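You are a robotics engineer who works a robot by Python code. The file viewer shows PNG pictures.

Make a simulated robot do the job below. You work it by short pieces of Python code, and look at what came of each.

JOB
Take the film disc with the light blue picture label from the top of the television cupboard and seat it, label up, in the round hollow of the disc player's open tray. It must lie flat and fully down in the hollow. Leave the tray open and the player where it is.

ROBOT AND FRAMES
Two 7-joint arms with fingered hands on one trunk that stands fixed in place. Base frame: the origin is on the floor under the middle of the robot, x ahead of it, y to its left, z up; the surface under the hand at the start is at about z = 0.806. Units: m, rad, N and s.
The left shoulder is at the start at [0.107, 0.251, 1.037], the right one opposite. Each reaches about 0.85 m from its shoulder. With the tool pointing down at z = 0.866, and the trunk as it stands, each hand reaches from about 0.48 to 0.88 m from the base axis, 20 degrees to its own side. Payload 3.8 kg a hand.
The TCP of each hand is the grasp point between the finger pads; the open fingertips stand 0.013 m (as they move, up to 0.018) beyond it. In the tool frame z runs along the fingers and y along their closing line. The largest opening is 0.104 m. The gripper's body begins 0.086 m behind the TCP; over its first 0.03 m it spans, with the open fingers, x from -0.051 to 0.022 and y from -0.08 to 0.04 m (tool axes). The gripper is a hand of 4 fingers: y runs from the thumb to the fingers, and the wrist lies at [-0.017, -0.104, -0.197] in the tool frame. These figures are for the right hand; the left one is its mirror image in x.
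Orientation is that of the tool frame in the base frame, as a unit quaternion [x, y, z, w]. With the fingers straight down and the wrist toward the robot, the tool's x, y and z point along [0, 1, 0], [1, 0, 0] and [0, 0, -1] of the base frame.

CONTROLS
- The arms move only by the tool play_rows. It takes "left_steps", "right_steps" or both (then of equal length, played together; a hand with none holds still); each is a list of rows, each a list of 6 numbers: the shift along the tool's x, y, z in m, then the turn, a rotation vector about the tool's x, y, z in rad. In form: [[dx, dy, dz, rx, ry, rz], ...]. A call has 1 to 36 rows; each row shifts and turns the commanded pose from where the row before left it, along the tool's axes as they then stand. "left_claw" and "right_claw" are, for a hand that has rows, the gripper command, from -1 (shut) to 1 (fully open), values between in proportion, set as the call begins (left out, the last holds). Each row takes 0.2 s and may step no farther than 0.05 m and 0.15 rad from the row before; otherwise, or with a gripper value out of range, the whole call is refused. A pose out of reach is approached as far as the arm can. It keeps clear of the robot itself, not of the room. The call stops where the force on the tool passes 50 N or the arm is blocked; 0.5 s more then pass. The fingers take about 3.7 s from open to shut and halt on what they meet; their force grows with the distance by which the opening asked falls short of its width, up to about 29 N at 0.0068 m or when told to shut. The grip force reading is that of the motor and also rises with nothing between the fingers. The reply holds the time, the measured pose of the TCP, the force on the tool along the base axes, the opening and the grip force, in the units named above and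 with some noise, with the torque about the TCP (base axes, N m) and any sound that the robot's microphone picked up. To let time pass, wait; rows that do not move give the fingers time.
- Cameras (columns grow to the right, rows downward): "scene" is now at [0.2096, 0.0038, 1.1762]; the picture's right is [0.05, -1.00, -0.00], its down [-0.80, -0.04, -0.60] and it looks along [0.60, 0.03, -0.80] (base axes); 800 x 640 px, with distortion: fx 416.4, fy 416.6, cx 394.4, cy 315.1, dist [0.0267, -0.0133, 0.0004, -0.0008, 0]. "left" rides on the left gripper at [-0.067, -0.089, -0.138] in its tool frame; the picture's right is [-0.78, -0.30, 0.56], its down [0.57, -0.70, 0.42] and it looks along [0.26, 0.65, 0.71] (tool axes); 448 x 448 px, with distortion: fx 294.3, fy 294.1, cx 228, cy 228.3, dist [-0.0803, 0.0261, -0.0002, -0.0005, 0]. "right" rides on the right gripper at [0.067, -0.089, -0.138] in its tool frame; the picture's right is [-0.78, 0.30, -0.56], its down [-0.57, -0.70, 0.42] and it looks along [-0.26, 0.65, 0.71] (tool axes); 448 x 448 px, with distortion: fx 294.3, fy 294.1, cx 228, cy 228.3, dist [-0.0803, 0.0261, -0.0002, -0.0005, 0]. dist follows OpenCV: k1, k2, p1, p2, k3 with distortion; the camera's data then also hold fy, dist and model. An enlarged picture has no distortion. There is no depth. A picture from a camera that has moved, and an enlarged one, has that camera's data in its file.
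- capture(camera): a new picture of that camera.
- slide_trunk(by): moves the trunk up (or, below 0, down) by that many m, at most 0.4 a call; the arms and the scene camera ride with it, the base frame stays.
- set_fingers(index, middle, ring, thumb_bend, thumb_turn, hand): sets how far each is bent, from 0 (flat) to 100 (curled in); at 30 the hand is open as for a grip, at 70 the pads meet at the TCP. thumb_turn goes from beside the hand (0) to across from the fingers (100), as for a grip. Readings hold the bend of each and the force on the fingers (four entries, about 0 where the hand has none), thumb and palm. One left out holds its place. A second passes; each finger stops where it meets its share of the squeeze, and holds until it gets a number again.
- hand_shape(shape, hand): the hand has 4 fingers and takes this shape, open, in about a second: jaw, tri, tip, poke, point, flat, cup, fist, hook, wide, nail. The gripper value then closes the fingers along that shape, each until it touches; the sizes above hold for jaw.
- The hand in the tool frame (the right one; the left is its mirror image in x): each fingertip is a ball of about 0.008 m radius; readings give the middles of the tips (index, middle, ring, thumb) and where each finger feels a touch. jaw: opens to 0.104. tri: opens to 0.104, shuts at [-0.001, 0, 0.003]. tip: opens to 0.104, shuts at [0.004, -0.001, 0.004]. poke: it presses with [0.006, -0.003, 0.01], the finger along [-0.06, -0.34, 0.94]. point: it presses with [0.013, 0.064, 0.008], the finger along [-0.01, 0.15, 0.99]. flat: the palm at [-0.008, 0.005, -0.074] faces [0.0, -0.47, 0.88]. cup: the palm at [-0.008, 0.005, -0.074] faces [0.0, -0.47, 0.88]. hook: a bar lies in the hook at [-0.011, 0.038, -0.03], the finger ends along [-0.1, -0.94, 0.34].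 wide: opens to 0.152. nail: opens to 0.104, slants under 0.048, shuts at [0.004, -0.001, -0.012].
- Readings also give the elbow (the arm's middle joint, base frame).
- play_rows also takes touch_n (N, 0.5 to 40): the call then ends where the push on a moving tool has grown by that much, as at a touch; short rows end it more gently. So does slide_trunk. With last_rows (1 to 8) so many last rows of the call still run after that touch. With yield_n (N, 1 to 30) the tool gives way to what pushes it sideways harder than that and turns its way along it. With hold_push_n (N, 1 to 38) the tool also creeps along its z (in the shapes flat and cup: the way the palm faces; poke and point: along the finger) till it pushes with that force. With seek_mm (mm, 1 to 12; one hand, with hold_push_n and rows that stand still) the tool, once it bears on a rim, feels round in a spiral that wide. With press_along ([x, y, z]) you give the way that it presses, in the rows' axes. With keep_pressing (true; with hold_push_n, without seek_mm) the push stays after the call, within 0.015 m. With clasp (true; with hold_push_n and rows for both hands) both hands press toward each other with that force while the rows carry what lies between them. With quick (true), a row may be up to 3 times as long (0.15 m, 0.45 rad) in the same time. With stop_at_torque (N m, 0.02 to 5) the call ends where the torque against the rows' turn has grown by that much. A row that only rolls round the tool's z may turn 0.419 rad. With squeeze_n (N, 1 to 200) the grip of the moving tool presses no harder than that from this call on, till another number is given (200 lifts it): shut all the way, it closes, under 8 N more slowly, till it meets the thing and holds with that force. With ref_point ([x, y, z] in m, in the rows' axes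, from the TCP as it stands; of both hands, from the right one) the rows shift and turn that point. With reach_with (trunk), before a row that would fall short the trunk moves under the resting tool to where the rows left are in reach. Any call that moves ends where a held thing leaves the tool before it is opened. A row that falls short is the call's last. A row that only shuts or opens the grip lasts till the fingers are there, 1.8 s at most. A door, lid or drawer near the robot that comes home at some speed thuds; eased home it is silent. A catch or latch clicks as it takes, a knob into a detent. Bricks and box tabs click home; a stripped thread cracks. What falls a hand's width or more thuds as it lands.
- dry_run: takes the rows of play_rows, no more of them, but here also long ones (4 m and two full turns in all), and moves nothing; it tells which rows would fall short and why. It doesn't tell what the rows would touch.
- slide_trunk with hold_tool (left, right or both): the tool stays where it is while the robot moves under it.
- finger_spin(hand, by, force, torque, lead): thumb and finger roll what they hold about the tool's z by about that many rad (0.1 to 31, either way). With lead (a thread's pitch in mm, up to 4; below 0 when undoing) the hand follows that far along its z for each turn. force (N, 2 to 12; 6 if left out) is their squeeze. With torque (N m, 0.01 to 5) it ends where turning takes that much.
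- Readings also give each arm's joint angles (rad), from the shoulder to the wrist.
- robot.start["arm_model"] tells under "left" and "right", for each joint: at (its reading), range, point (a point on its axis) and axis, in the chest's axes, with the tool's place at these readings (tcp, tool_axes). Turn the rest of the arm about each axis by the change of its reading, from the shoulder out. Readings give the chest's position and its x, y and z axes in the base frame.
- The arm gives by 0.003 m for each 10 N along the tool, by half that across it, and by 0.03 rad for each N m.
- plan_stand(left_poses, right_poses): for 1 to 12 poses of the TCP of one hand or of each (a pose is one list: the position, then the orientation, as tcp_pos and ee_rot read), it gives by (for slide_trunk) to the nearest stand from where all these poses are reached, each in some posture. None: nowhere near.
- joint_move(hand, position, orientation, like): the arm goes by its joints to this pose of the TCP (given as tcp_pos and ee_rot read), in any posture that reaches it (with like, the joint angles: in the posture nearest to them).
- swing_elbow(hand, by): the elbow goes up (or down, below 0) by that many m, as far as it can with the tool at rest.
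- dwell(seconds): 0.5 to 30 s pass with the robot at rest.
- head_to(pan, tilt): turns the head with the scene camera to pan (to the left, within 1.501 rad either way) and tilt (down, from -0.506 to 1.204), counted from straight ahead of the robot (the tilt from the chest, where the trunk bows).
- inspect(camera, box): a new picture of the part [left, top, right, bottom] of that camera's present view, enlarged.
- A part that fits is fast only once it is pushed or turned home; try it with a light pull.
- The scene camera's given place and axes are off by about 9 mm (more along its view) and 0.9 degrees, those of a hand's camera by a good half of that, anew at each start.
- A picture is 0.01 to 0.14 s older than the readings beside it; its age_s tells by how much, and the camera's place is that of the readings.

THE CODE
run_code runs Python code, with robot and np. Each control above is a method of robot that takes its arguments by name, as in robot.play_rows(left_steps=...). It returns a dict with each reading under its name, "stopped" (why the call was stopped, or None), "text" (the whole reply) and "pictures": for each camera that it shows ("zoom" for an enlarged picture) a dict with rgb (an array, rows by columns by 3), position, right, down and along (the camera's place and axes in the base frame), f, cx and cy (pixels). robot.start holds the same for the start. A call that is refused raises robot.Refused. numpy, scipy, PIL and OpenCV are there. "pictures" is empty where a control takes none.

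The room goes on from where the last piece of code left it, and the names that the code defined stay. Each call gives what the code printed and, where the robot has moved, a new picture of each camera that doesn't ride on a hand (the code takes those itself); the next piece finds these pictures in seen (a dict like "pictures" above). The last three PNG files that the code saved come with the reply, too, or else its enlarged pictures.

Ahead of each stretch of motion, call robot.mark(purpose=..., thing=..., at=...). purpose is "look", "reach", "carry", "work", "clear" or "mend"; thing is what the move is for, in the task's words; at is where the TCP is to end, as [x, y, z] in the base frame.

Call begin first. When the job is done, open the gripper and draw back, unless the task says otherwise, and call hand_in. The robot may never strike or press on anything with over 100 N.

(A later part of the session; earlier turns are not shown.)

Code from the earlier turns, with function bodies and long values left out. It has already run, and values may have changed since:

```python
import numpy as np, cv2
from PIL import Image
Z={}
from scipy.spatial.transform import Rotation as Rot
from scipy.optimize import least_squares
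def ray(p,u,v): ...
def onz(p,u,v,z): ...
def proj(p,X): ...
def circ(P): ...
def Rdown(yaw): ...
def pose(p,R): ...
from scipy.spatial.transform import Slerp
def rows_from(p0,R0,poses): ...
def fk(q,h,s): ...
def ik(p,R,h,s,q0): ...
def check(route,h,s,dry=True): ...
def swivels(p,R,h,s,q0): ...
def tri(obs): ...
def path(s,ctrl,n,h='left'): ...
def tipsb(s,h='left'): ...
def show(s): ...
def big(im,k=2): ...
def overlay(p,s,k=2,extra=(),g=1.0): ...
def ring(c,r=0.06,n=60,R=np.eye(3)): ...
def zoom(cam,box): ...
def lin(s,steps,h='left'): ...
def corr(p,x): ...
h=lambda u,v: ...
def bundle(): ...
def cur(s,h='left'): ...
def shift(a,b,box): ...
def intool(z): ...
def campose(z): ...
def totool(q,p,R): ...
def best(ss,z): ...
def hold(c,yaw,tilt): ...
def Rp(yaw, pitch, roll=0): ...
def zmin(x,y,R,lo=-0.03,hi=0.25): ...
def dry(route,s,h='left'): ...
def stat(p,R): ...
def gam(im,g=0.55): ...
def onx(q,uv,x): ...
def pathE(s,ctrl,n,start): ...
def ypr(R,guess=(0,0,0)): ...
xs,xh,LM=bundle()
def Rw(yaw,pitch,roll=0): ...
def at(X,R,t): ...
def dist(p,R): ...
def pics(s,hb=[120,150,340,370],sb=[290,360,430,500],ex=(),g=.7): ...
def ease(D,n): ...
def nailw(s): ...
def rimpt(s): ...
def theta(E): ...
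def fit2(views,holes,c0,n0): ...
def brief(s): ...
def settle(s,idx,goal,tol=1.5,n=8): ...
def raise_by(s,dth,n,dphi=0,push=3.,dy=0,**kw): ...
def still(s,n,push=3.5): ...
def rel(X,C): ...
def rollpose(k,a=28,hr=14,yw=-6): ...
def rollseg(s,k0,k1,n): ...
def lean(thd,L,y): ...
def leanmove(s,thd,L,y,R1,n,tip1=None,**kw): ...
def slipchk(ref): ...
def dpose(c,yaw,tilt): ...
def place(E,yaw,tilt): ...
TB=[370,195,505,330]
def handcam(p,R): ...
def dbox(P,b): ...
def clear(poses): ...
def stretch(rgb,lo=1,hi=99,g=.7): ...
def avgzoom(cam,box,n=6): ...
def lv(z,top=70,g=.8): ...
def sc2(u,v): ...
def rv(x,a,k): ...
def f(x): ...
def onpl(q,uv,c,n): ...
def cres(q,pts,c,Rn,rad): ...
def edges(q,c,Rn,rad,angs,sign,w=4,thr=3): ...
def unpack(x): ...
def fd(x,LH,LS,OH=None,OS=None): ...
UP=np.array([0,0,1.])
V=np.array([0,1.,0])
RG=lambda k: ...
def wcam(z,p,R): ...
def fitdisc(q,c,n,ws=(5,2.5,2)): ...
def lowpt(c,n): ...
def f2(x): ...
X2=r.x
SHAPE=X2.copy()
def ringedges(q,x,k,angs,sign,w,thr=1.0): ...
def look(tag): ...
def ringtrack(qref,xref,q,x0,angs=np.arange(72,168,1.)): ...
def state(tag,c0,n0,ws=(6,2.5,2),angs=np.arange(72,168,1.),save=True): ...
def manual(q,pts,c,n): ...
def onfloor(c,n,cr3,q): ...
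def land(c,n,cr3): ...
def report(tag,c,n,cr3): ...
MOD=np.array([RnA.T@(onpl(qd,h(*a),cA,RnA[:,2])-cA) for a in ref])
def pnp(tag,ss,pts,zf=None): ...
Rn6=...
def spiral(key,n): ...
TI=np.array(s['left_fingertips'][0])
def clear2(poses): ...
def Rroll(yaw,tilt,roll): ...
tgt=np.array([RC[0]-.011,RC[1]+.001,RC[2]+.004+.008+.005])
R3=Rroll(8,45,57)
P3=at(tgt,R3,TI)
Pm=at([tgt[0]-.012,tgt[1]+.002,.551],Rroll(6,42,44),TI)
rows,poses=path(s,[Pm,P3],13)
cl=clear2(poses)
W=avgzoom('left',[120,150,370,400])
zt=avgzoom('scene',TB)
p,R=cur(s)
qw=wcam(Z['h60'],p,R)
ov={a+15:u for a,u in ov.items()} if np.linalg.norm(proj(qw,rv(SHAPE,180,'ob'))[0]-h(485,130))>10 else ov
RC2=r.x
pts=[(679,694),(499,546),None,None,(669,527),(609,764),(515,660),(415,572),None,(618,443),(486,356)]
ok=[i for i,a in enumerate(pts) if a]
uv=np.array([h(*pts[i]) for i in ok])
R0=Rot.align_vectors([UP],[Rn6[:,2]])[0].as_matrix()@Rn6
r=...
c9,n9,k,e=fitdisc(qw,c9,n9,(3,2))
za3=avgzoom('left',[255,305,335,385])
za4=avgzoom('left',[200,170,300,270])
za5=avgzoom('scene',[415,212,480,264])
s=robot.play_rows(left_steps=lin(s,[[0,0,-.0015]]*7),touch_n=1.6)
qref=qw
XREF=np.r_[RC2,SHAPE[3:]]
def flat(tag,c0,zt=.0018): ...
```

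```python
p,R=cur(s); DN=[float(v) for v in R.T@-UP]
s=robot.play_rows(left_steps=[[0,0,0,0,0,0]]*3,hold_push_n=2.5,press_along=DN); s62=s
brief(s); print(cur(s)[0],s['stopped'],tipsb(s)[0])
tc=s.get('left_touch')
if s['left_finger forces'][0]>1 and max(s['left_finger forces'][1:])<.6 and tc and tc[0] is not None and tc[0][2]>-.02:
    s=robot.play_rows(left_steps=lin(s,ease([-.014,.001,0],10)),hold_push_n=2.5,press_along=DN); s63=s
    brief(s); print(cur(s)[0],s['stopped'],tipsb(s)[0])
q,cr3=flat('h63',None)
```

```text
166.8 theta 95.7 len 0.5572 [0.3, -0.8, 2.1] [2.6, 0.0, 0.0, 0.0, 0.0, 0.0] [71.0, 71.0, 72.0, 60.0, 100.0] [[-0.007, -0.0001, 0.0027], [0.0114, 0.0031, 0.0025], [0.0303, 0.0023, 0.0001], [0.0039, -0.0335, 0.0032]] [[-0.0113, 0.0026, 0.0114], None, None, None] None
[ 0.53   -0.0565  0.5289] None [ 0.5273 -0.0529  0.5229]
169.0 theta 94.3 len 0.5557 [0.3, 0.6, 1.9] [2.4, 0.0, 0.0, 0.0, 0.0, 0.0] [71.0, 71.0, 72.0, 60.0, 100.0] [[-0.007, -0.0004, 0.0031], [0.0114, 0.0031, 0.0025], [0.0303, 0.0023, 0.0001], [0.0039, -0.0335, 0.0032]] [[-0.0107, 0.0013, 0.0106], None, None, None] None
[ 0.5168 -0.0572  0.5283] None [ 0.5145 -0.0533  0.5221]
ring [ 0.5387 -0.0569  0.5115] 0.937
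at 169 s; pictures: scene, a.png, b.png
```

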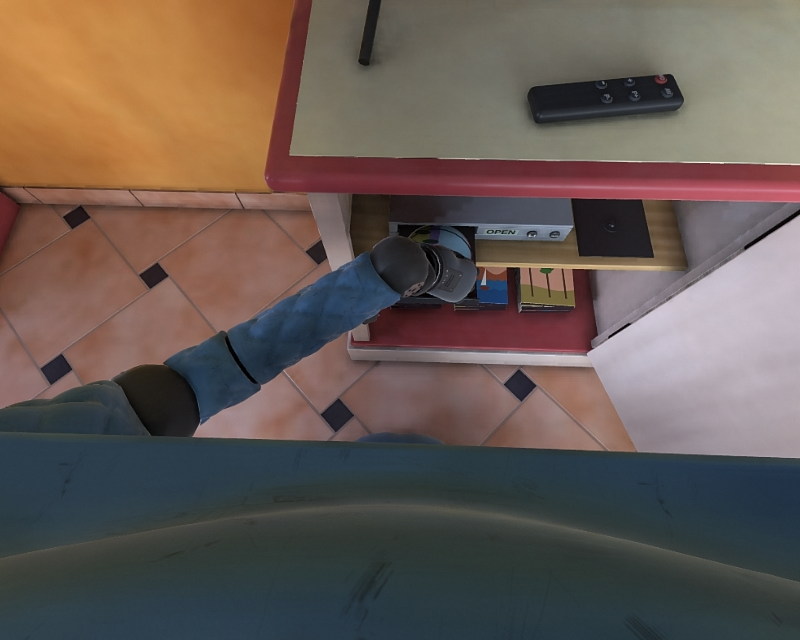

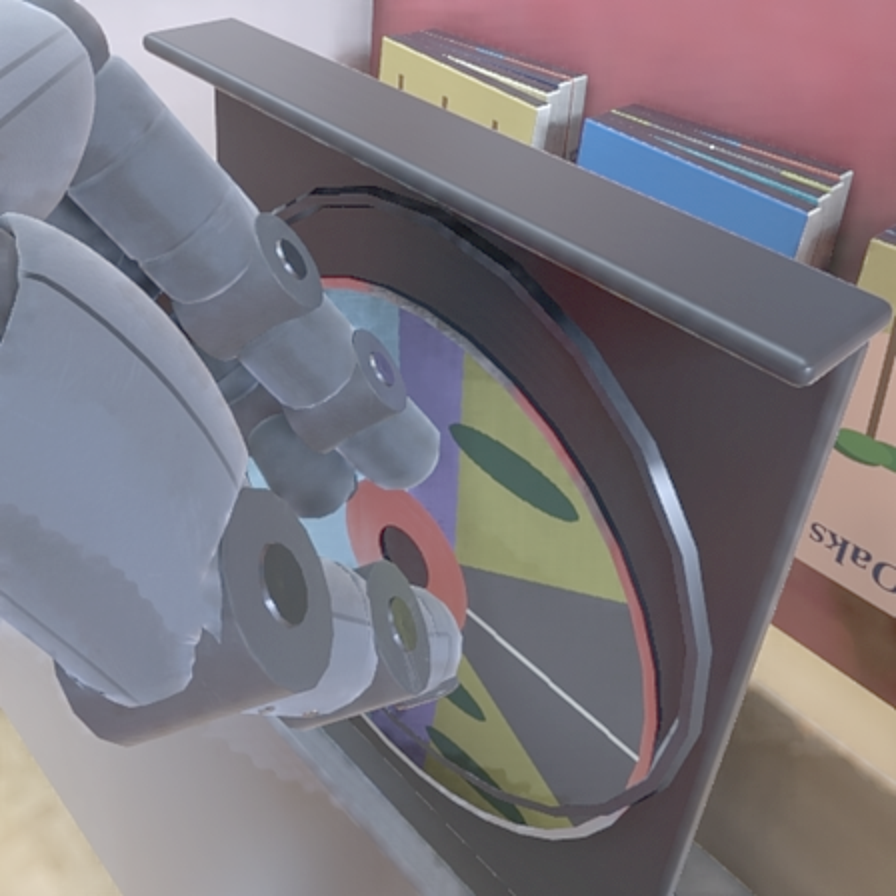

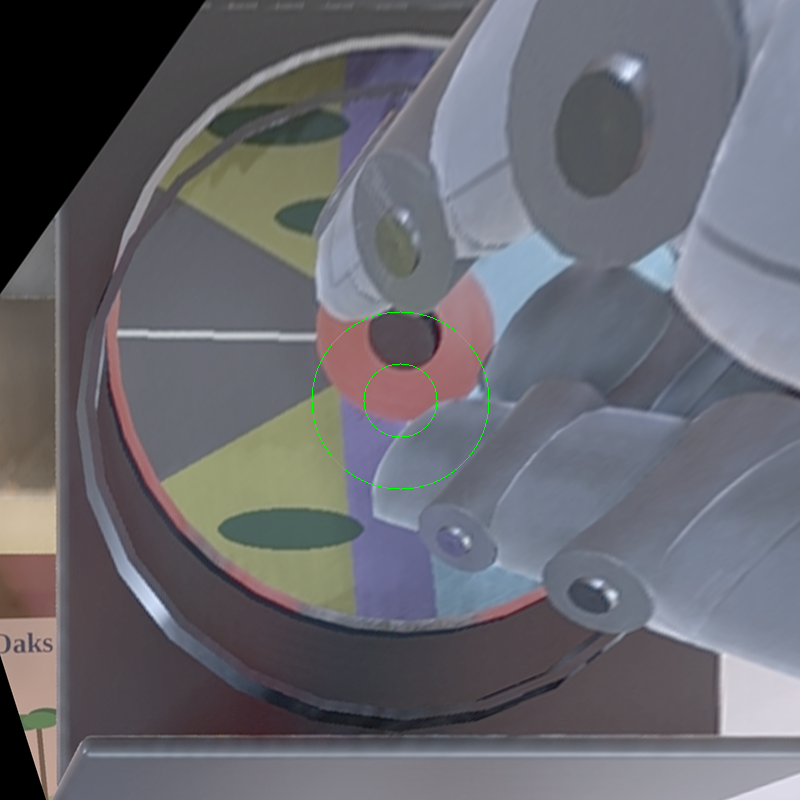

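```python
for k in ['s3','s14','s15','s16','s17','s18','s19','s20','s62','s63','s53']:
    v=globals()[k]; tc=v.get('left_touch'); R_=cur(v)[1]
    if tc is None: continue
    for i,t in enumerate(tc):
        if t is not None: print(k,i,v['left_shape'],v['left_bend'][i],'tip',v['left_fingertips'][i],'touch-tip',np.round(np.array(t)-v['left_fingertips'][i],4),'down in tool',np.round(R_.T@-UP,2),'F',v['left_ft_force'],v['left_finger forces'][i])
print([l for l in s63['text'].split('\n') if l.startswith('left') or 'sound' in l])
F=[robot.capture(camera='left') for _ in range(8)]
print([f.get('left_ft_force') for f in F])
zf2=avgzoom('left',[185,235,265,315]); Image.fromarray(overlay(wcam(zf2,*cur(s)),s,g=.55)).save('a.png')
hr=robot.capture(camera='right')['pictures']['right']; Image.fromarray(big(gam(hr['rgb'],.6),2)).save('b.png')
```

```text
s3 1 wide 20.0 tip [0.011, 0.0769, -0.007] touch-tip [-0.0015  0.0039  0.0081] down in tool [-0.   -0.01  1.  ] F [-0.4, -1.7, 3.2] 3.0
s14 1 fingers 44.0 tip [0.0122, 0.0416, 0.0031] touch-tip [-0.0015  0.0176 -0.0059] down in tool [0.   0.72 0.7 ] F [-1.4, -0.4, 3.7] 3.1
s15 1 fingers 44.0 tip [0.011, 0.0419, 0.0031] touch-tip [-0.0001  0.0063  0.0067] down in tool [0.   0.68 0.73] F [-0.4, 0.3, 0.6] 0.8
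s16 1 fingers 44.0 tip [0.0104, 0.0421, 0.0033] touch-tip [ 0.0008  0.0195 -0.0079] down in tool [-0.   0.8  0.6] F [-1.6, 1.0, 5.4] 4.7
s17 1 fingers 43.0 tip [0.0104, 0.0421, 0.0033] touch-tip [0.0005 0.0059 0.0058] down in tool [0.   0.62 0.78] F [-0.8, 0.1, 1.7] 1.8
s18 1 fingers 42.0 tip [0.0111, 0.0445, 0.003] touch-tip [-0.0003  0.0024  0.0067] down in tool [-0.    0.62  0.79] F [-3.5, 0.3, 2.7] 5.5
s19 1 fingers 39.0 tip [0.0113, 0.0472, 0.0019] touch-tip [0.0019 0.0018 0.0088] down in tool [0.   0.62 0.78] F [-1.7, 0.1, -0.6] 2.0
s20 1 fingers 38.0 tip [0.0117, 0.0512, 0.0016] touch-tip [ 0.0043 -0.0003  0.0087] down in tool [-0.    0.62  0.78] F [-1.1, -0.2, 1.7] 1.9
s62 0 fingers 71.0 tip [-0.007, -0.0001, 0.0027] touch-tip [-0.0043  0.0027  0.0087] down in tool [-0.6   0.39  0.7 ] F [0.3, -0.8, 2.1] 2.6
s63 0 fingers 71.0 tip [-0.007, -0.0004, 0.0031] touch-tip [-0.0037  0.0017  0.0075] down in tool [-0.6   0.39  0.7 ] F [0.3, 0.6, 1.9] 2.4
s53 0 wide 70.0 tip [-0.0063, 0.0024, 0.0045] touch-tip [-0.0004 -0.0064 -0.0003] down in tool [0.05 0.86 0.5 ] F [-0.1, 0.6, -0.3] 8.3
s53 1 wide 71.0 tip [0.0114, 0.0031, 0.0025] touch-tip [ 0.0001 -0.007   0.0007] down in tool [0.05 0.86 0.5 ] F [-0.1, 0.6, -0.3] 0.8
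s53 2 wide 72.0 tip [0.0303, 0.0023, 0.0001] touch-tip [-0.0011 -0.0061  0.    ] down in tool [0.05 0.86 0.5 ] F [-0.1, 0.6, -0.3] 1.5
s53 3 wide 68.0 tip [-0.0004, -0.011, 0.003] touch-tip [ 0.      0.0062 -0.0008] down in tool [0.05 0.86 0.5 ] F [-0.1, 0.6, -0.3] 0.1
['left_tcp_pos: [0.5168, -0.0572, 0.5283]', 'left_ee_rot: [0.901, -0.199, 0.361, -0.137]', 'left_ft_force: [0.3, 0.6, 1.9]', 'left_torque: [0.0, -0.01, 0.0]', 'left_finger_gap: 0.0183', 'left_grip_force: 0.6', 'left_shape: fingers', 'left_bend: [71.0, 71.0, 72.0, 60.0, 100.0]', 'left_finger forces: [2.4, 0.0, 0.0, 0.0, 0.0, 0.0]', 'left_fingertips: [[-0.007, -0.0004, 0.0031], [0.0114, 0.0031, 0.0025], [0.0303, 0.0023, 0.0001], [0.0039, -0.0335, 0.0032]]', 'left_touch: [[-0.0107, 0.0013, 0.0106], -, -, -]', 'left_joint angles: [0.593, 0.07, -0.991, 1.457, 0.236, -0.953, -1.229]', 'left_elbow: [0.2375, 0.2479, 0.7369]', "left joints allow a turn about the tool's z of: [1.571, -0.698]"]
[None, None, None, None, None, None, None, None]
at 169 s; pictures: a.png, b.png
```

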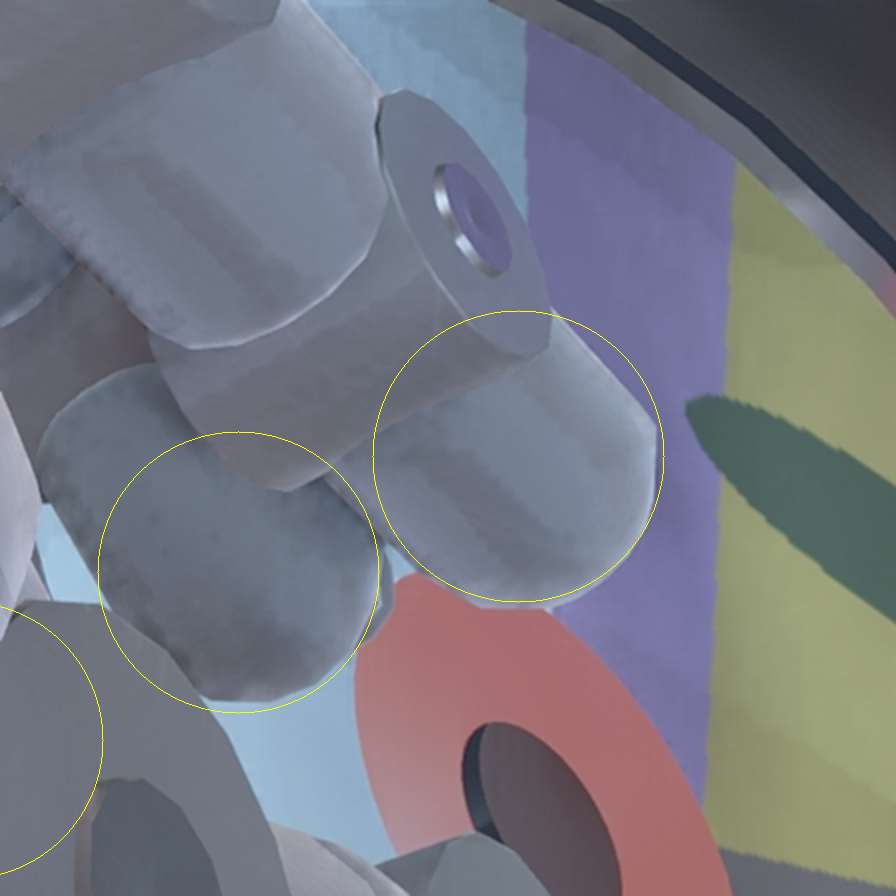

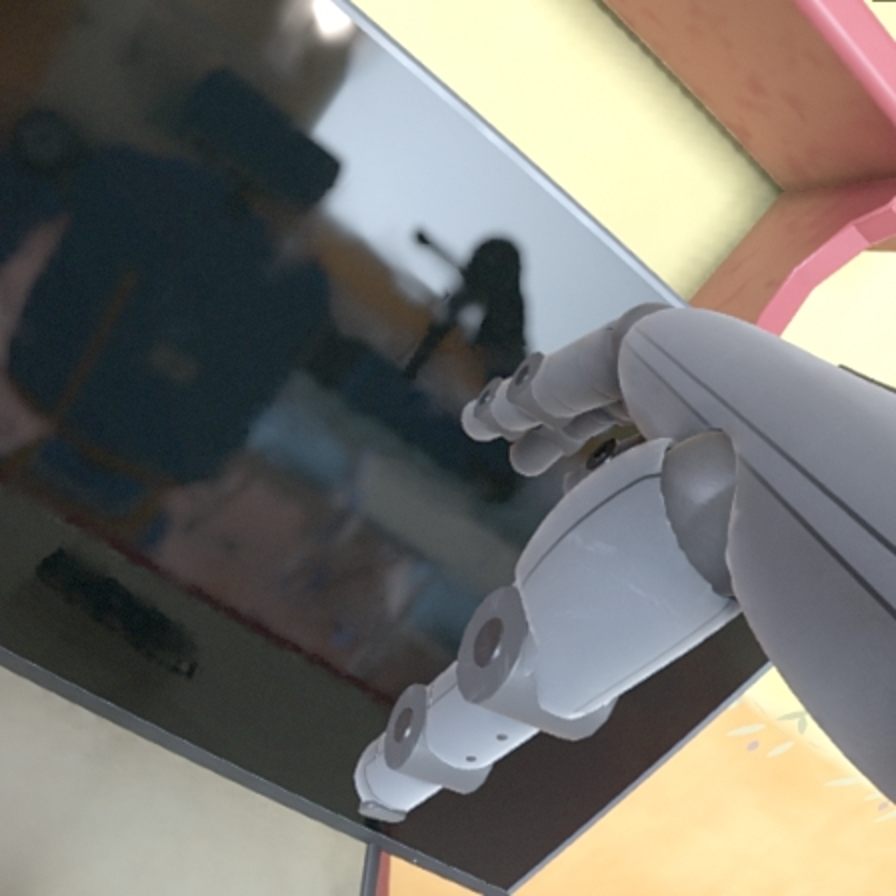

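```python
s=robot.dwell(seconds=0.8); s64=s
print([l for l in s['text'].split('\n') if l.startswith('left')])
```

```text
['left_tcp_pos: [0.5168, -0.0571, 0.5283]', 'left_ee_rot: [0.901, -0.199, 0.361, -0.137]', 'left_ft_force: [-0.1, 0.1, 2.5]', 'left_mean force: [0.42, -0.51, 2.21]', 'left_torque: [-0.01, 0.02, 0.01]', 'left_finger_gap: 0.0184', 'left_grip_force: 1.1', 'left_shape: fingers', 'left_bend: [71.0, 71.0, 72.0, 60.0, 100.0]', 'left_finger forces: [2.3, 0.0, 0.0, 0.0, 0.0, 0.0]', 'left_fingertips: [[-0.007, -0.0004, 0.0031], [0.0114, 0.0031, 0.0025], [0.0303, 0.0023, 0.0001], [0.0039, -0.0335, 0.0032]]', 'left_touch: [[-0.0114, 0.002, 0.0111], -, -, -]', 'left_joint angles: [0.593, 0.07, -0.991, 1.457, 0.236, -0.955, -1.229]', 'left_elbow: [0.2375, 0.2479, 0.7369]']
at 170 s; pictures: scene
```

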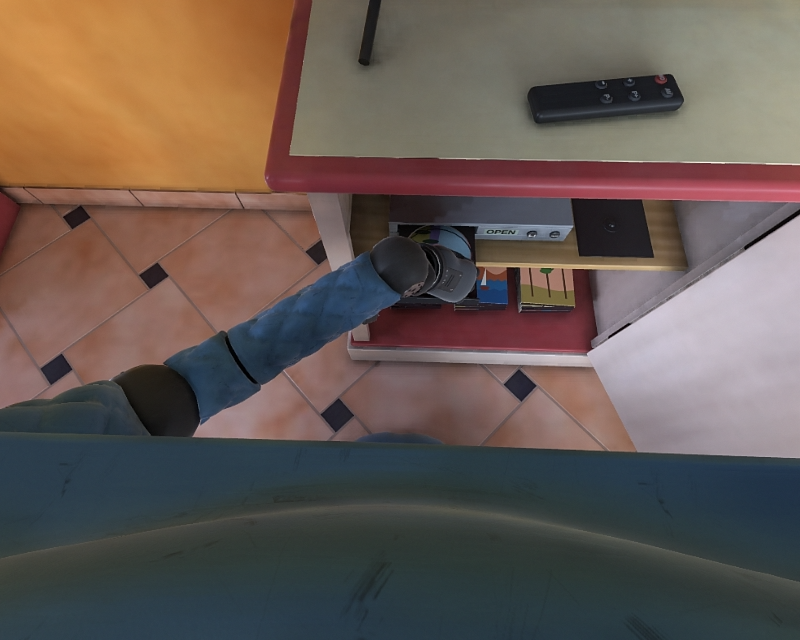

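```python
TI=np.array([-.007,0,.003]); p,R=cur(s)
hole=cr3+[.0133,-.0008,0]
def depths(R):
    d=R.T@-UP; b=TI@d+.0075
    return dict(nail=round(float((TI+[-.0042,.0022,.008])@d-b)*1000,1),thumb=round(float(np.array([.0039,-.0335,.0032])@d+.0095-b)*1000,1),th2=round(float(np.array([-.004,-.045,-.035])@d+.013-b)*1000,1))
for yaw in (-15,0,12):
    for tilt,roll in((30,100),(24,98),(24,102)):
        R4=Rroll(yaw,tilt,roll); P4=at(hole+[-.001,0,.0125],R4,TI); P5=at(hole+[-.018,0,.0075],R4,TI)
        print(yaw,tilt,roll,depths(R4),clear2([P4,P5]),dry([(p+[0,0,.01],R),P4,P5],s))
    check([P4],'left',s,dry=False)
```

```text
-15 30 100 {'nail': -0.2, 'thumb': -2.2, 'th2': -9.3} {('fing', 'tray'): 0.0179, ('fing', 'player'): 0.0266, ('thumb', 'tray'): 0.0147, ('thumb', 'player'): 0.0295, ('cam', 'tray'): 0.0591, ('wrist', 'stile'): 0.0582} every row is in reach
-15 24 98 {'nail': -0.7, 'thumb': -3.5, 'th2': -6.9} {('fing', 'tray'): 0.011, ('fing', 'player'): 0.0302, ('thumb', 'tray'): 0.0088, ('thumb', 'player'): 0.0295, ('cam', 'tray'): 0.0591} every row is in reach
-15 24 102 {'nail': -0.9, 'thumb': -1.3, 'th2': -4.1} {('fing', 'tray'): 0.0127, ('fing', 'player'): 0.0297, ('thumb', 'tray'): 0.0057, ('thumb', 'player'): 0.0304, ('cam', 'tray'): 0.0581} every row is in reach
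[ 0.5514 -0.0563  0.5314] [ 0.59  0.22 -1.11  1.2   0.45  0.16 -1.16] 0.0 elbow [0.229 0.296 0.74 ] wrist [0.403 0.093 0.607]
0 30 100 {'nail': -0.2, 'thumb': -2.2, 'th2': -9.3} {('fing', 'tray'): 0.0202, ('fing', 'player'): 0.0271, ('thumb', 'tray'): 0.0098, ('thumb', 'player'): 0.0385} every row is in reach
0 24 98 {'nail': -0.7, 'thumb': -3.5, 'th2': -6.9} {('fing', 'tray'): 0.0123, ('fing', 'player'): 0.0305, ('thumb', 'tray'): 0.0045, ('thumb', 'player'): 0.0384} every row is in reach
0 24 102 {'nail': -0.9, 'thumb': -1.3, 'th2': -4.1} {('fing', 'tray'): 0.0142, ('fing', 'player'): 0.0307, ('thumb', 'tray'): 0.0017, ('thumb', 'player'): 0.0394} every row is in reach
[ 0.5511 -0.0562  0.5314] [ 0.29 -0.05 -0.64  1.22 -0.    0.07 -1.15] 0.0 elbow [0.148 0.217 0.717] wrist [0.369 0.049 0.607]
12 30 100 {'nail': -0.2, 'thumb': -2.2, 'th2': -9.3} {('fing', 'tray'): 0.0233, ('fing', 'player'): 0.0284, ('thumb', 'tray'): 0.0072, ('thumb', 'player'): 0.0458} every row is in reach
12 24 98 {'nail': -0.7, 'thumb': -3.5, 'th2': -6.9} {('fing', 'tray'): 0.0149, ('fing', 'player'): 0.0315, ('thumb', 'tray'): 0.0022, ('thumb', 'player'): 0.0457} every row is in reach
12 24 102 {'nail': -0.9, 'thumb': -1.3, 'th2': -4.1} {('fing', 'tray'): 0.0169, ('fing', 'player'): 0.0322, ('thumb', 'tray'): -0.0007, ('thumb', 'player'): 0.0468} every row is in reach
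[ 0.5508 -0.0562  0.5314] [ 0.16 -0.34 -0.32  1.17 -0.36  0.14 -1.16] 0.0 elbow [0.111 0.134 0.734] wrist [0.351 0.009 0.607]
at 170 s; pictures: scene
```

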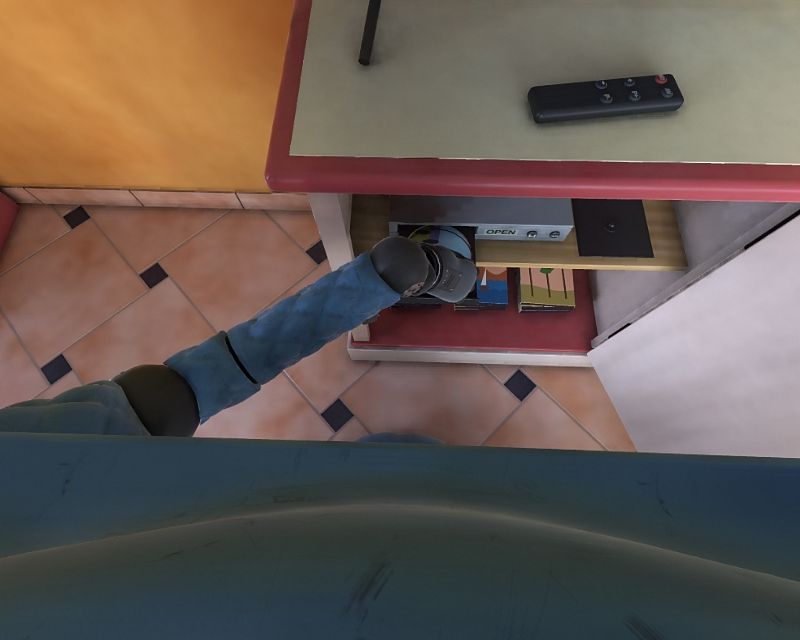

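```python
z=Z['s52']; im=big(gam(z['rgb'],.5)[170:440,350:650],3); Image.fromarray(im).save('a.png')
p52=np.array([0.3875,0.1466,0.4705]); R52=Rot.from_quat([-0.413,0.688,-0.494,0.335]).as_matrix()
q52=totool(corr(z,xs),p52,R52); print(q52['position'])
print('hole',onpl(q52,(606,148),np.array([0,-.003,0]),np.array([0,1.,0])))
qq=intool(Z['h55'][1] if 'h55' in Z else Z['55'][1]); q59=intool(Z['59'][1])
for nm,u,u2 in(('DIP',(311,424),(334,598)),('IP',(173,420),(168,544))):
    print(nm)
    for x in(-.004,-.008,-.012,-.016,-.02):
        A=onpl(qq,h(*u),np.array([x,0,0]),np.array([1.,0,0])); B=onpl(q59,h(*u2),np.array([x+.002,0,0]),np.array([1.,0,0]))
        print('  ',A,np.round((proj(q52,A)[0]-[350,170])*3),B)
```

```text
[ 0.1805 -0.6321 -0.3116]
hole [ 0.0008 -0.003   0.0484]
DIP
   [-0.004  -0.0122 -0.0027] [551. 142.] [-0.002  -0.0341 -0.0069]
   [-0.008  -0.0174 -0.0111] [493. 154.] [-0.006  -0.0378 -0.0148]
   [-0.012  -0.0225 -0.0195] [435. 167.] [-0.01   -0.0414 -0.0227]
   [-0.016  -0.0276 -0.0279] [374. 180.] [-0.014  -0.0451 -0.0305]
   [-0.02   -0.0328 -0.0362] [313. 194.] [-0.018  -0.0488 -0.0384]
IP
   [-0.004  -0.0214 -0.0322] [433. 268.] [-0.002  -0.0346 -0.0352]
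   [-0.008  -0.026  -0.0387] [380. 274.] [-0.006  -0.0382 -0.0414]
   [-0.012  -0.0305 -0.0453] [325. 280.] [-0.01   -0.0419 -0.0476]
   [-0.016  -0.0351 -0.0518] [270. 287.] [-0.014  -0.0455 -0.0537]
   [-0.02   -0.0397 -0.0584] [214. 294.] [-0.018  -0.0491 -0.0599]
at 170 s; pictures: a.png
```

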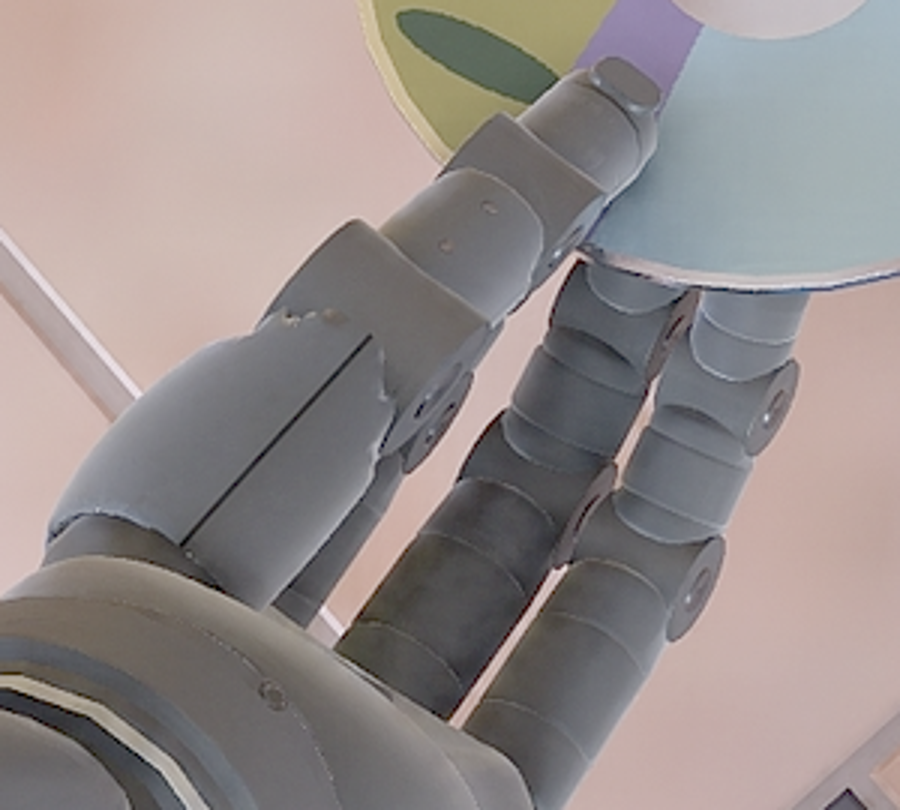

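```python
p,R=cur(s); t0=p+R@TI
R4=Rroll(-15,24,101); P4=at(hole+[-.0015,0,.0075+.007],R4,TI)
Ra=Slerp([0,1],Rot.from_matrix([R,R4]))
ctrl=[at(t0+[-.002,0,.014],Ra(.1).as_matrix(),TI),at(hole+[-.006,0,.028],Ra(.85).as_matrix(),TI),P4]
rows,poses=path(s,ctrl,15); cl=clear2(poses); print(cl,np.abs(rows).max(0)); assert min(cl.values())>.008
print(np.round([(a+b@TI)[2] for a,b in poses],4)); d=robot.dry_run(left_steps=rows)['text']; print(d); assert d.startswith('every row')
robot.mark(purpose='mend',thing='film disc with the light blue picture label',at=[float(v) for v in np.round(P4[0]+[-.015,.001,-.007],3)])
s=robot.play_rows(left_steps=rows); s65=s
brief(s); print(cur(s)[0],P4[0],s['stopped'],s['left_elbow'],s['left_joint angles'],tipsb(s)[0])
p,R=cur(s); W=avgzoom('left',[120,170,340,390]); Z['h65']=W
Image.fromarray(overlay(wcam(W,p,R),s,g=.55)).save('a.png')
SB=[390,215,490,315]; zt=avgzoom('scene',SB); Z['s65']=zt
Image.fromarray(overlay(corr(corr(zt,xs),np.r_[0,0,0,X2[9:11],0]),s,k=1,g=.55)).save('b.png')
```

```text
{('fing', 'tray'): 0.0133, ('fing', 'player'): 0.0305, ('thumb', 'tray'): 0.0231, ('thumb', 'player'): 0.0307, ('cam', 'tray'): 0.0587, ('wrist', 'top'): 0.0378} [0.0031 0.0015 0.0034 0.0247 0.0387 0.0488]
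[0.5247 0.528  0.5311 0.5335 0.5354 0.5366 0.5374 0.5377 0.5375 0.5367
 0.5353 0.5332 0.5306 0.5279 0.526 ]
every row is in reach
left fingertips at the last pose, as now bent (base frame): [[0.551, -0.056, 0.525], [0.558, -0.058, 0.542], [0.564, -0.055, 0.56], [0.561, -0.024, 0.529]]
173.1 theta 97.7 len 0.5696 [-0.1, 0.0, -0.5] [0.1, 0.1, 0.0, 0.0, 0.0, 0.0] [71.0, 71.0, 72.0, 60.0, 100.0] [[-0.0066, 0.0014, 0.0027], [0.0114, 0.0031, 0.0025], [0.0303, 0.0023, 0.0001], [0.0039, -0.0335, 0.0032]] None None
[ 0.5504 -0.0545  0.5313] [ 0.5509 -0.0564  0.5335] None [0.2229, 0.3, 0.739] [0.579, 0.241, -1.114, 1.241, 0.508, 0.134, -1.232] [ 0.5497 -0.057   0.5245]
at 173 s; pictures: scene, a.png, b.png
```

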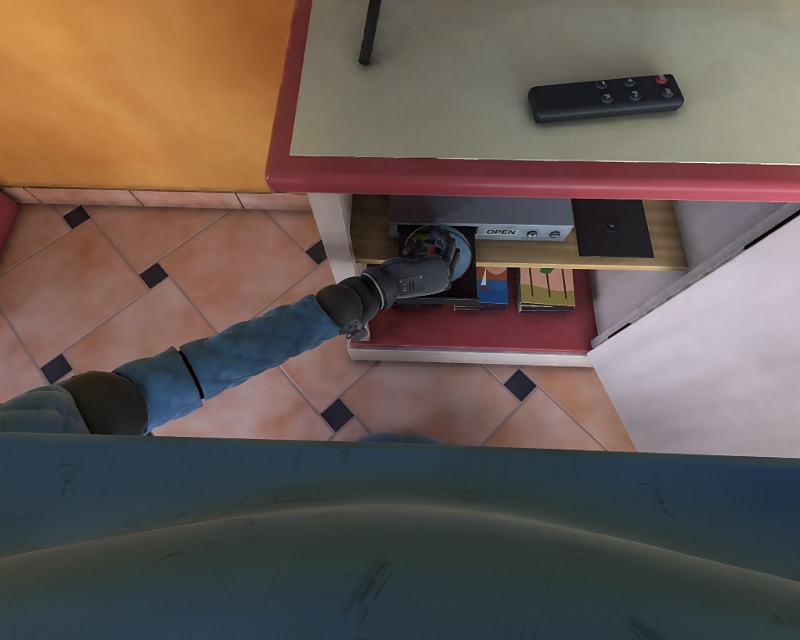

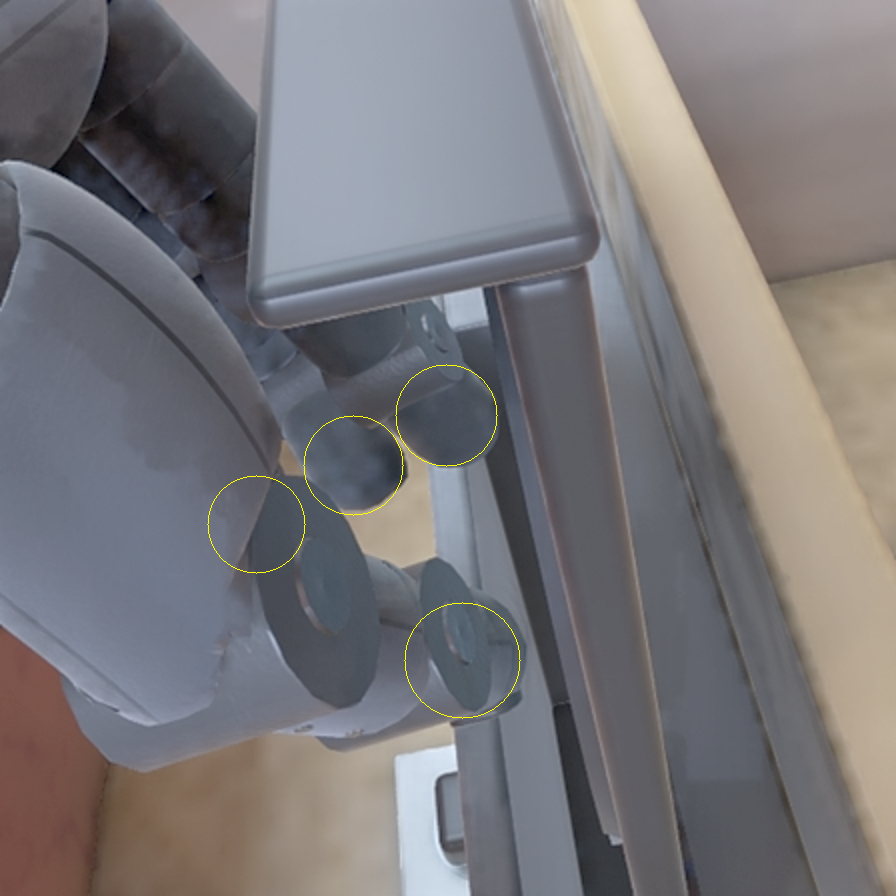

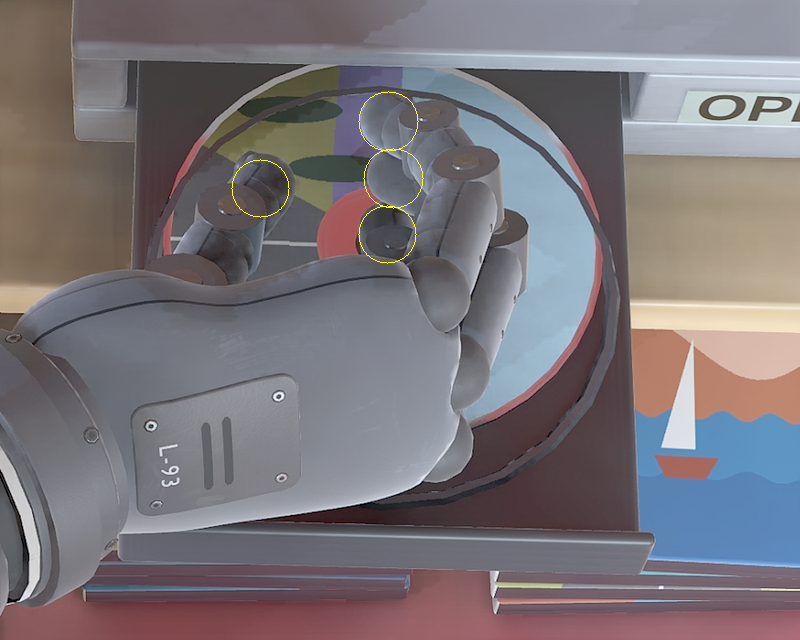

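```python
p,R=cur(s); DN=[float(v) for v in R.T@-UP]
s=robot.play_rows(left_steps=lin(s,[[.0008,0,-.001],[.0007,0,-.001],[0,0,0],[0,0,0],[0,0,0]]),hold_push_n=2.5,press_along=DN); s66=s
brief(s); print(cur(s)[0],s['stopped'],tipsb(s)[0],s.get('left_mean force'),DN)
def stop(tag,zt=.0013):
    z=avgzoom('scene',SB); Z[tag]=z; q=corr(corr(z,xs),np.r_[0,0,0,X2[9:11],0])
    g=np.arange(-.08,.08,.0002); XX,YY=np.meshgrid(-g,-g,indexing='ij')
    u=proj(q,np.c_[XX.ravel()+X2[0],YY.ravel()+X2[1],np.full(XX.size,X2[2]+zt)]).reshape(*XX.shape,2).astype(np.float32)
    top=cv2.remap(gam(z['rgb'],.55),u[...,0],u[...,1],cv2.INTER_CUBIC); Z[tag+'top']=top.copy(); Image.fromarray(top).save('b.png'); return q
q=stop('s66')
W=avgzoom('left',[190,235,290,335]); Image.fromarray(big(gam(W['rgb'],.55),2)).save('a.png')
```

```text
174.3 theta 98.1 len 0.5655 [0.2, 0.8, 2.1] [2.3, 0.0, 0.1, 0.1, 0.0, 0.0] [71.0, 71.0, 72.0, 60.0, 100.0] [[-0.0074, 0.0006, 0.0028], [0.0114, 0.0031, 0.0025], [0.0303, 0.0023, 0.0001], [0.0039, -0.0335, 0.0032]] [[-0.0121, 0.0021, 0.01], None, None, None] None
[ 0.5533 -0.0549  0.5265] None [ 0.5524 -0.0568  0.5188] [-0.15, 0.14, 0.96] [-0.8969330367185743, -0.17531931911915413, 0.40592396330642133]
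at 174 s; pictures: scene, b.png, a.png
```

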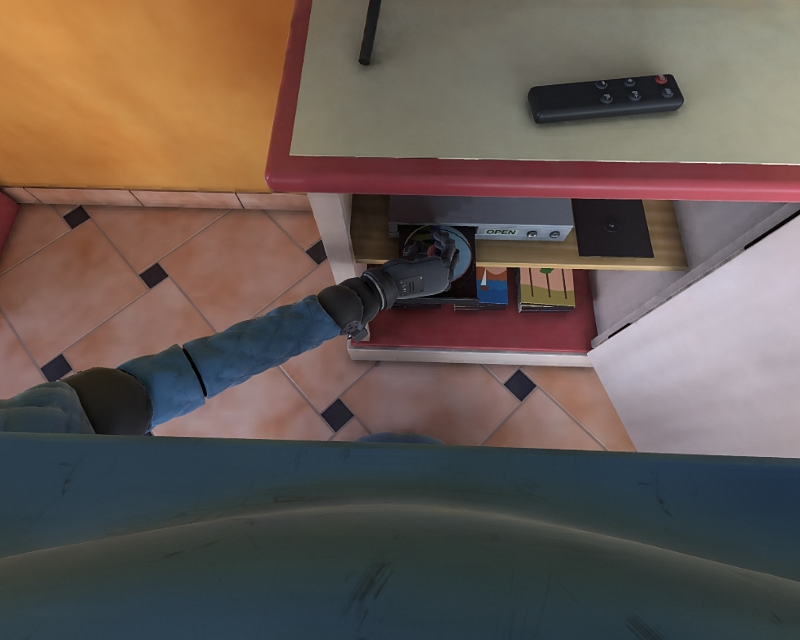

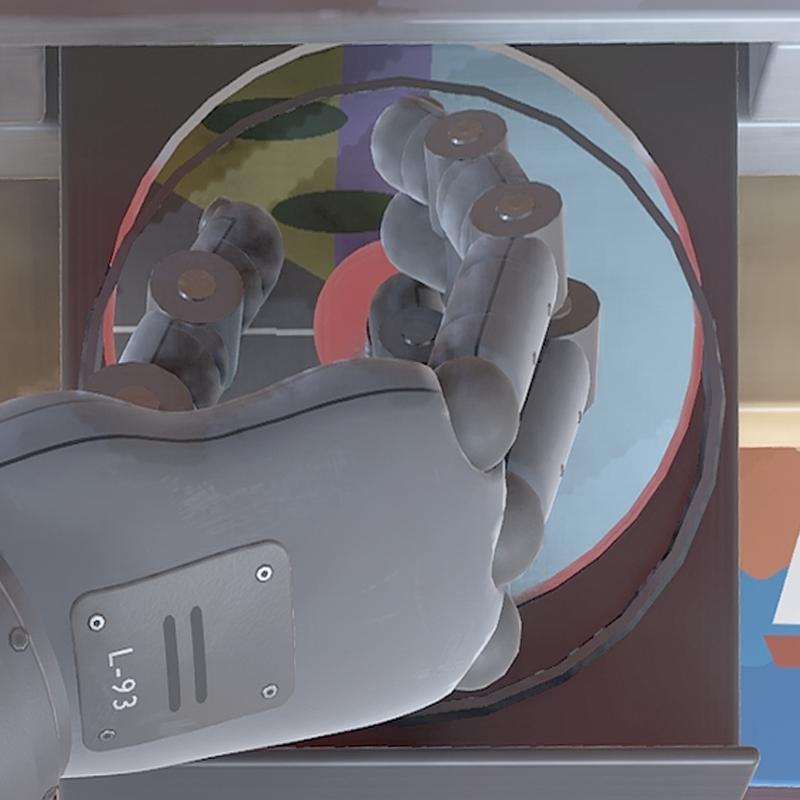

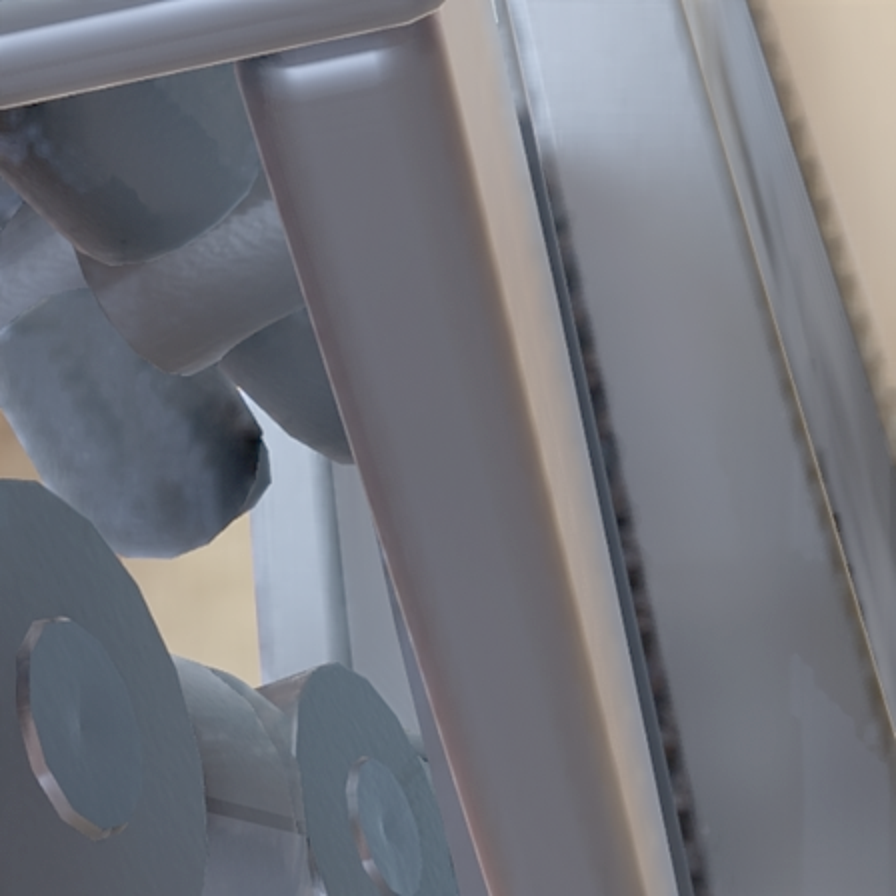

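```python
p,R=cur(s); qe=wcam(W,p,R)
print('tray top edge',[onpl(qe,h(*u),np.array([0,.0105,0]),V) for u in((260,150),(355,460),(470,830))])
s=robot.play_rows(left_steps=lin(s,ease([-.009,.0003,0],7)),hold_push_n=2.5,press_along=DN); s67=s
brief(s); print(cur(s)[0],s['stopped'],tipsb(s)[0],s.get('left_mean force'))
q=stop('s67')
```

```text
tray top edge [array([0.4693, 0.0105, 0.5122]), array([0.4832, 0.0105, 0.5122]), array([0.5049, 0.0105, 0.5121])]
175.9 theta 97.2 len 0.5636 [1.3, 1.1, 3.7] [3.7, 0.0, 0.0, 0.1, 0.1, 0.0] [71.0, 71.0, 72.0, 60.0, 100.0] [[-0.007, 0.0016, 0.0027], [0.0114, 0.0031, 0.0025], [0.0303, 0.0023, 0.0001], [0.0039, -0.0335, 0.0032]] [[-0.0114, 0.0033, 0.0083], None, None, None] None
[ 0.5446 -0.0548  0.5257] None [ 0.5437 -0.0576  0.5186] None
at 176 s; pictures: scene, b.png
```

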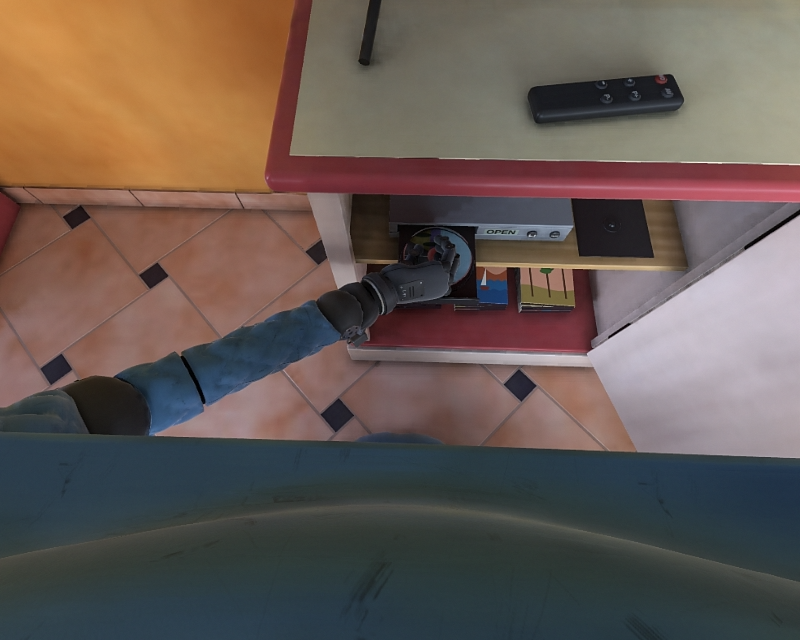

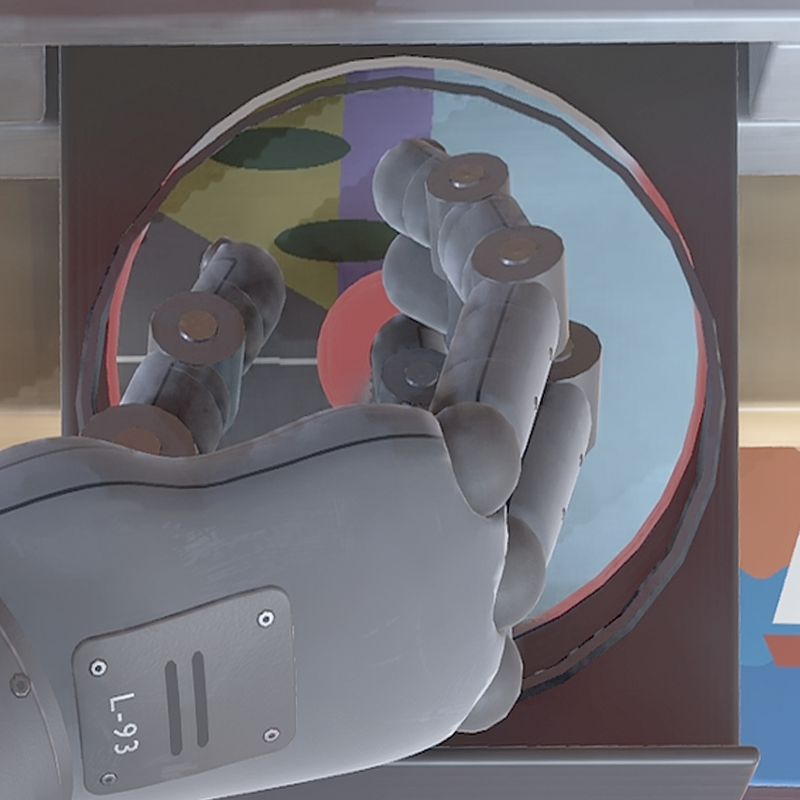

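```python
s=robot.play_rows(left_steps=lin(s,ease([-.0088,.0013,0],8)),hold_push_n=3,press_along=DN); s68=s
brief(s); print(cur(s)[0],s['stopped'],tipsb(s)[0],[l for l in s['text'].split('\n') if 'sound' in l.lower() or 'click' in l.lower()])
q=stop('s68')
```

```text
177.7 theta 96.3 len 0.5622 [1.5, -0.8, 3.0] [3.3, 0.0, 0.0, 0.1, 0.0, 0.1] [71.0, 71.0, 72.0, 60.0, 100.0] [[-0.0068, 0.001, 0.0039], [0.0114, 0.0031, 0.0025], [0.0303, 0.0023, 0.0001], [0.0039, -0.0335, 0.0032]] [[-0.0116, 0.0032, 0.0095], None, None, None] None
[ 0.5365 -0.0546  0.5252] None [ 0.5368 -0.057   0.5177] []
at 178 s; pictures: scene, b.png
```

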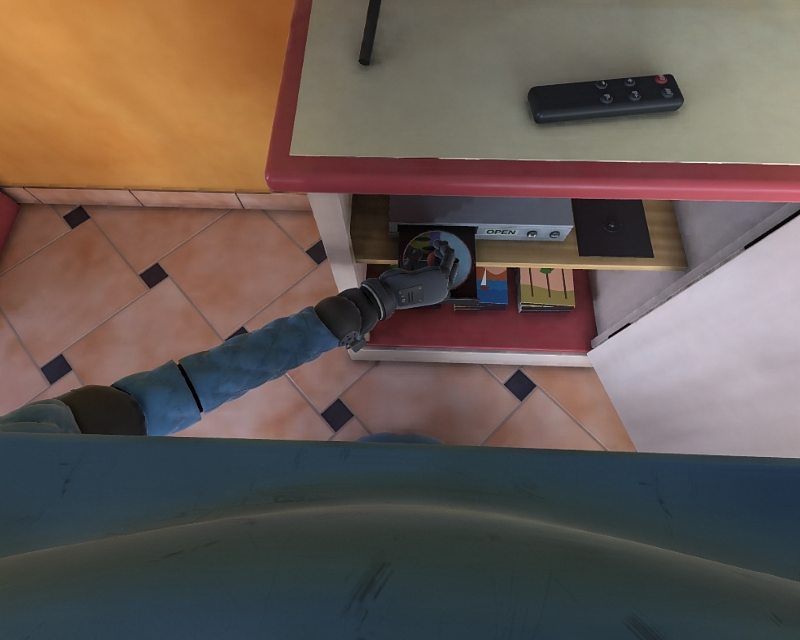

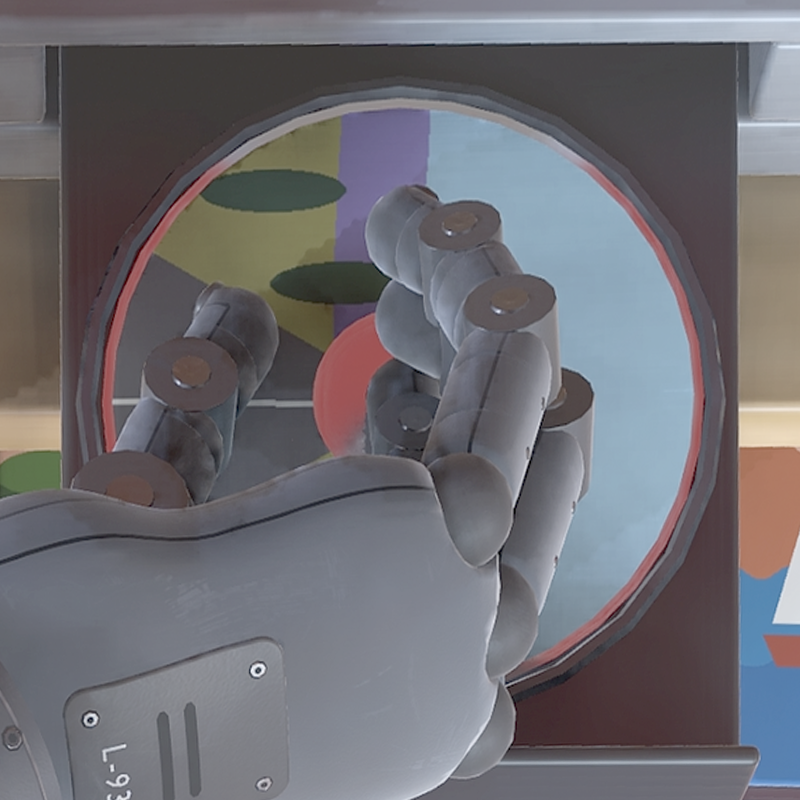

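```python
p,R=cur(s)
PL=(p+[-.012,.003,.05],R)
PEND=(np.array([.40,.05,.63]),Rroll(-28,30,85))
print(dry([(p+[0,0,.03],R),PL,PEND],s)); check([PL,PEND],'left',s,dry=False)
rows,poses=path(s,[(p+[.001,0,.028],R),PL],8); print(clear2(poses))
robot.mark(purpose='clear',thing='film disc with the light blue picture label',at=[.40,.05,.63])
s=robot.play_rows(left_steps=rows); s69=s
brief(s); print(cur(s)[0],s['stopped'])
q=stop('s69')
p,R=cur(s); hl=robot.capture(camera='left')['pictures']['left']; u=proj(wcam(hl,p,R),ring(cr3,.07)); lo,hi=u.min(0),u.max(0); m=(lo+hi)/2; w=(hi-lo).max()/2+5
box=[int(v) for v in np.clip([m[0]-w,m[1]-w,m[0]+w,m[1]+w],0,447)]; print(box)
W=avgzoom('left',box); Z['h69']=W; Image.fromarray(big(gam(W['rgb'],.55),2)).save('a.png')
```

```text
every row is in reach
[ 0.5245 -0.0516  0.5752] [ 0.45  0.29 -0.98  1.5   0.46 -0.05 -1.29] 0.0 elbow [0.191 0.318 0.731] wrist [0.377 0.097 0.652]
[0.4  0.05 0.63] [ 0.58  0.87 -1.24  2.13  0.62 -0.29 -1.34] 0.0 elbow [0.192 0.48  0.824] wrist [0.309 0.214 0.751]
{('fing', 'tray'): 0.0149, ('fing', 'player'): 0.0446, ('thumb', 'tray'): 0.0094, ('thumb', 'player'): 0.0451}
179.6 theta 94.3 len 0.6077 [0.3, 0.4, 1.1] [0.0, 0.0, 0.0, 0.1, 0.0, 0.0] [71.0, 71.0, 72.0, 60.0, 100.0] [[-0.0071, 0.0009, 0.0029], [0.0114, 0.0031, 0.0025], [0.0303, 0.0023, 0.0001], [0.0039, -0.0335, 0.0032]] None None
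[ 0.5217 -0.051   0.5754] None
[213, 157, 447, 392]
at 180 s; pictures: scene, b.png, a.png
```

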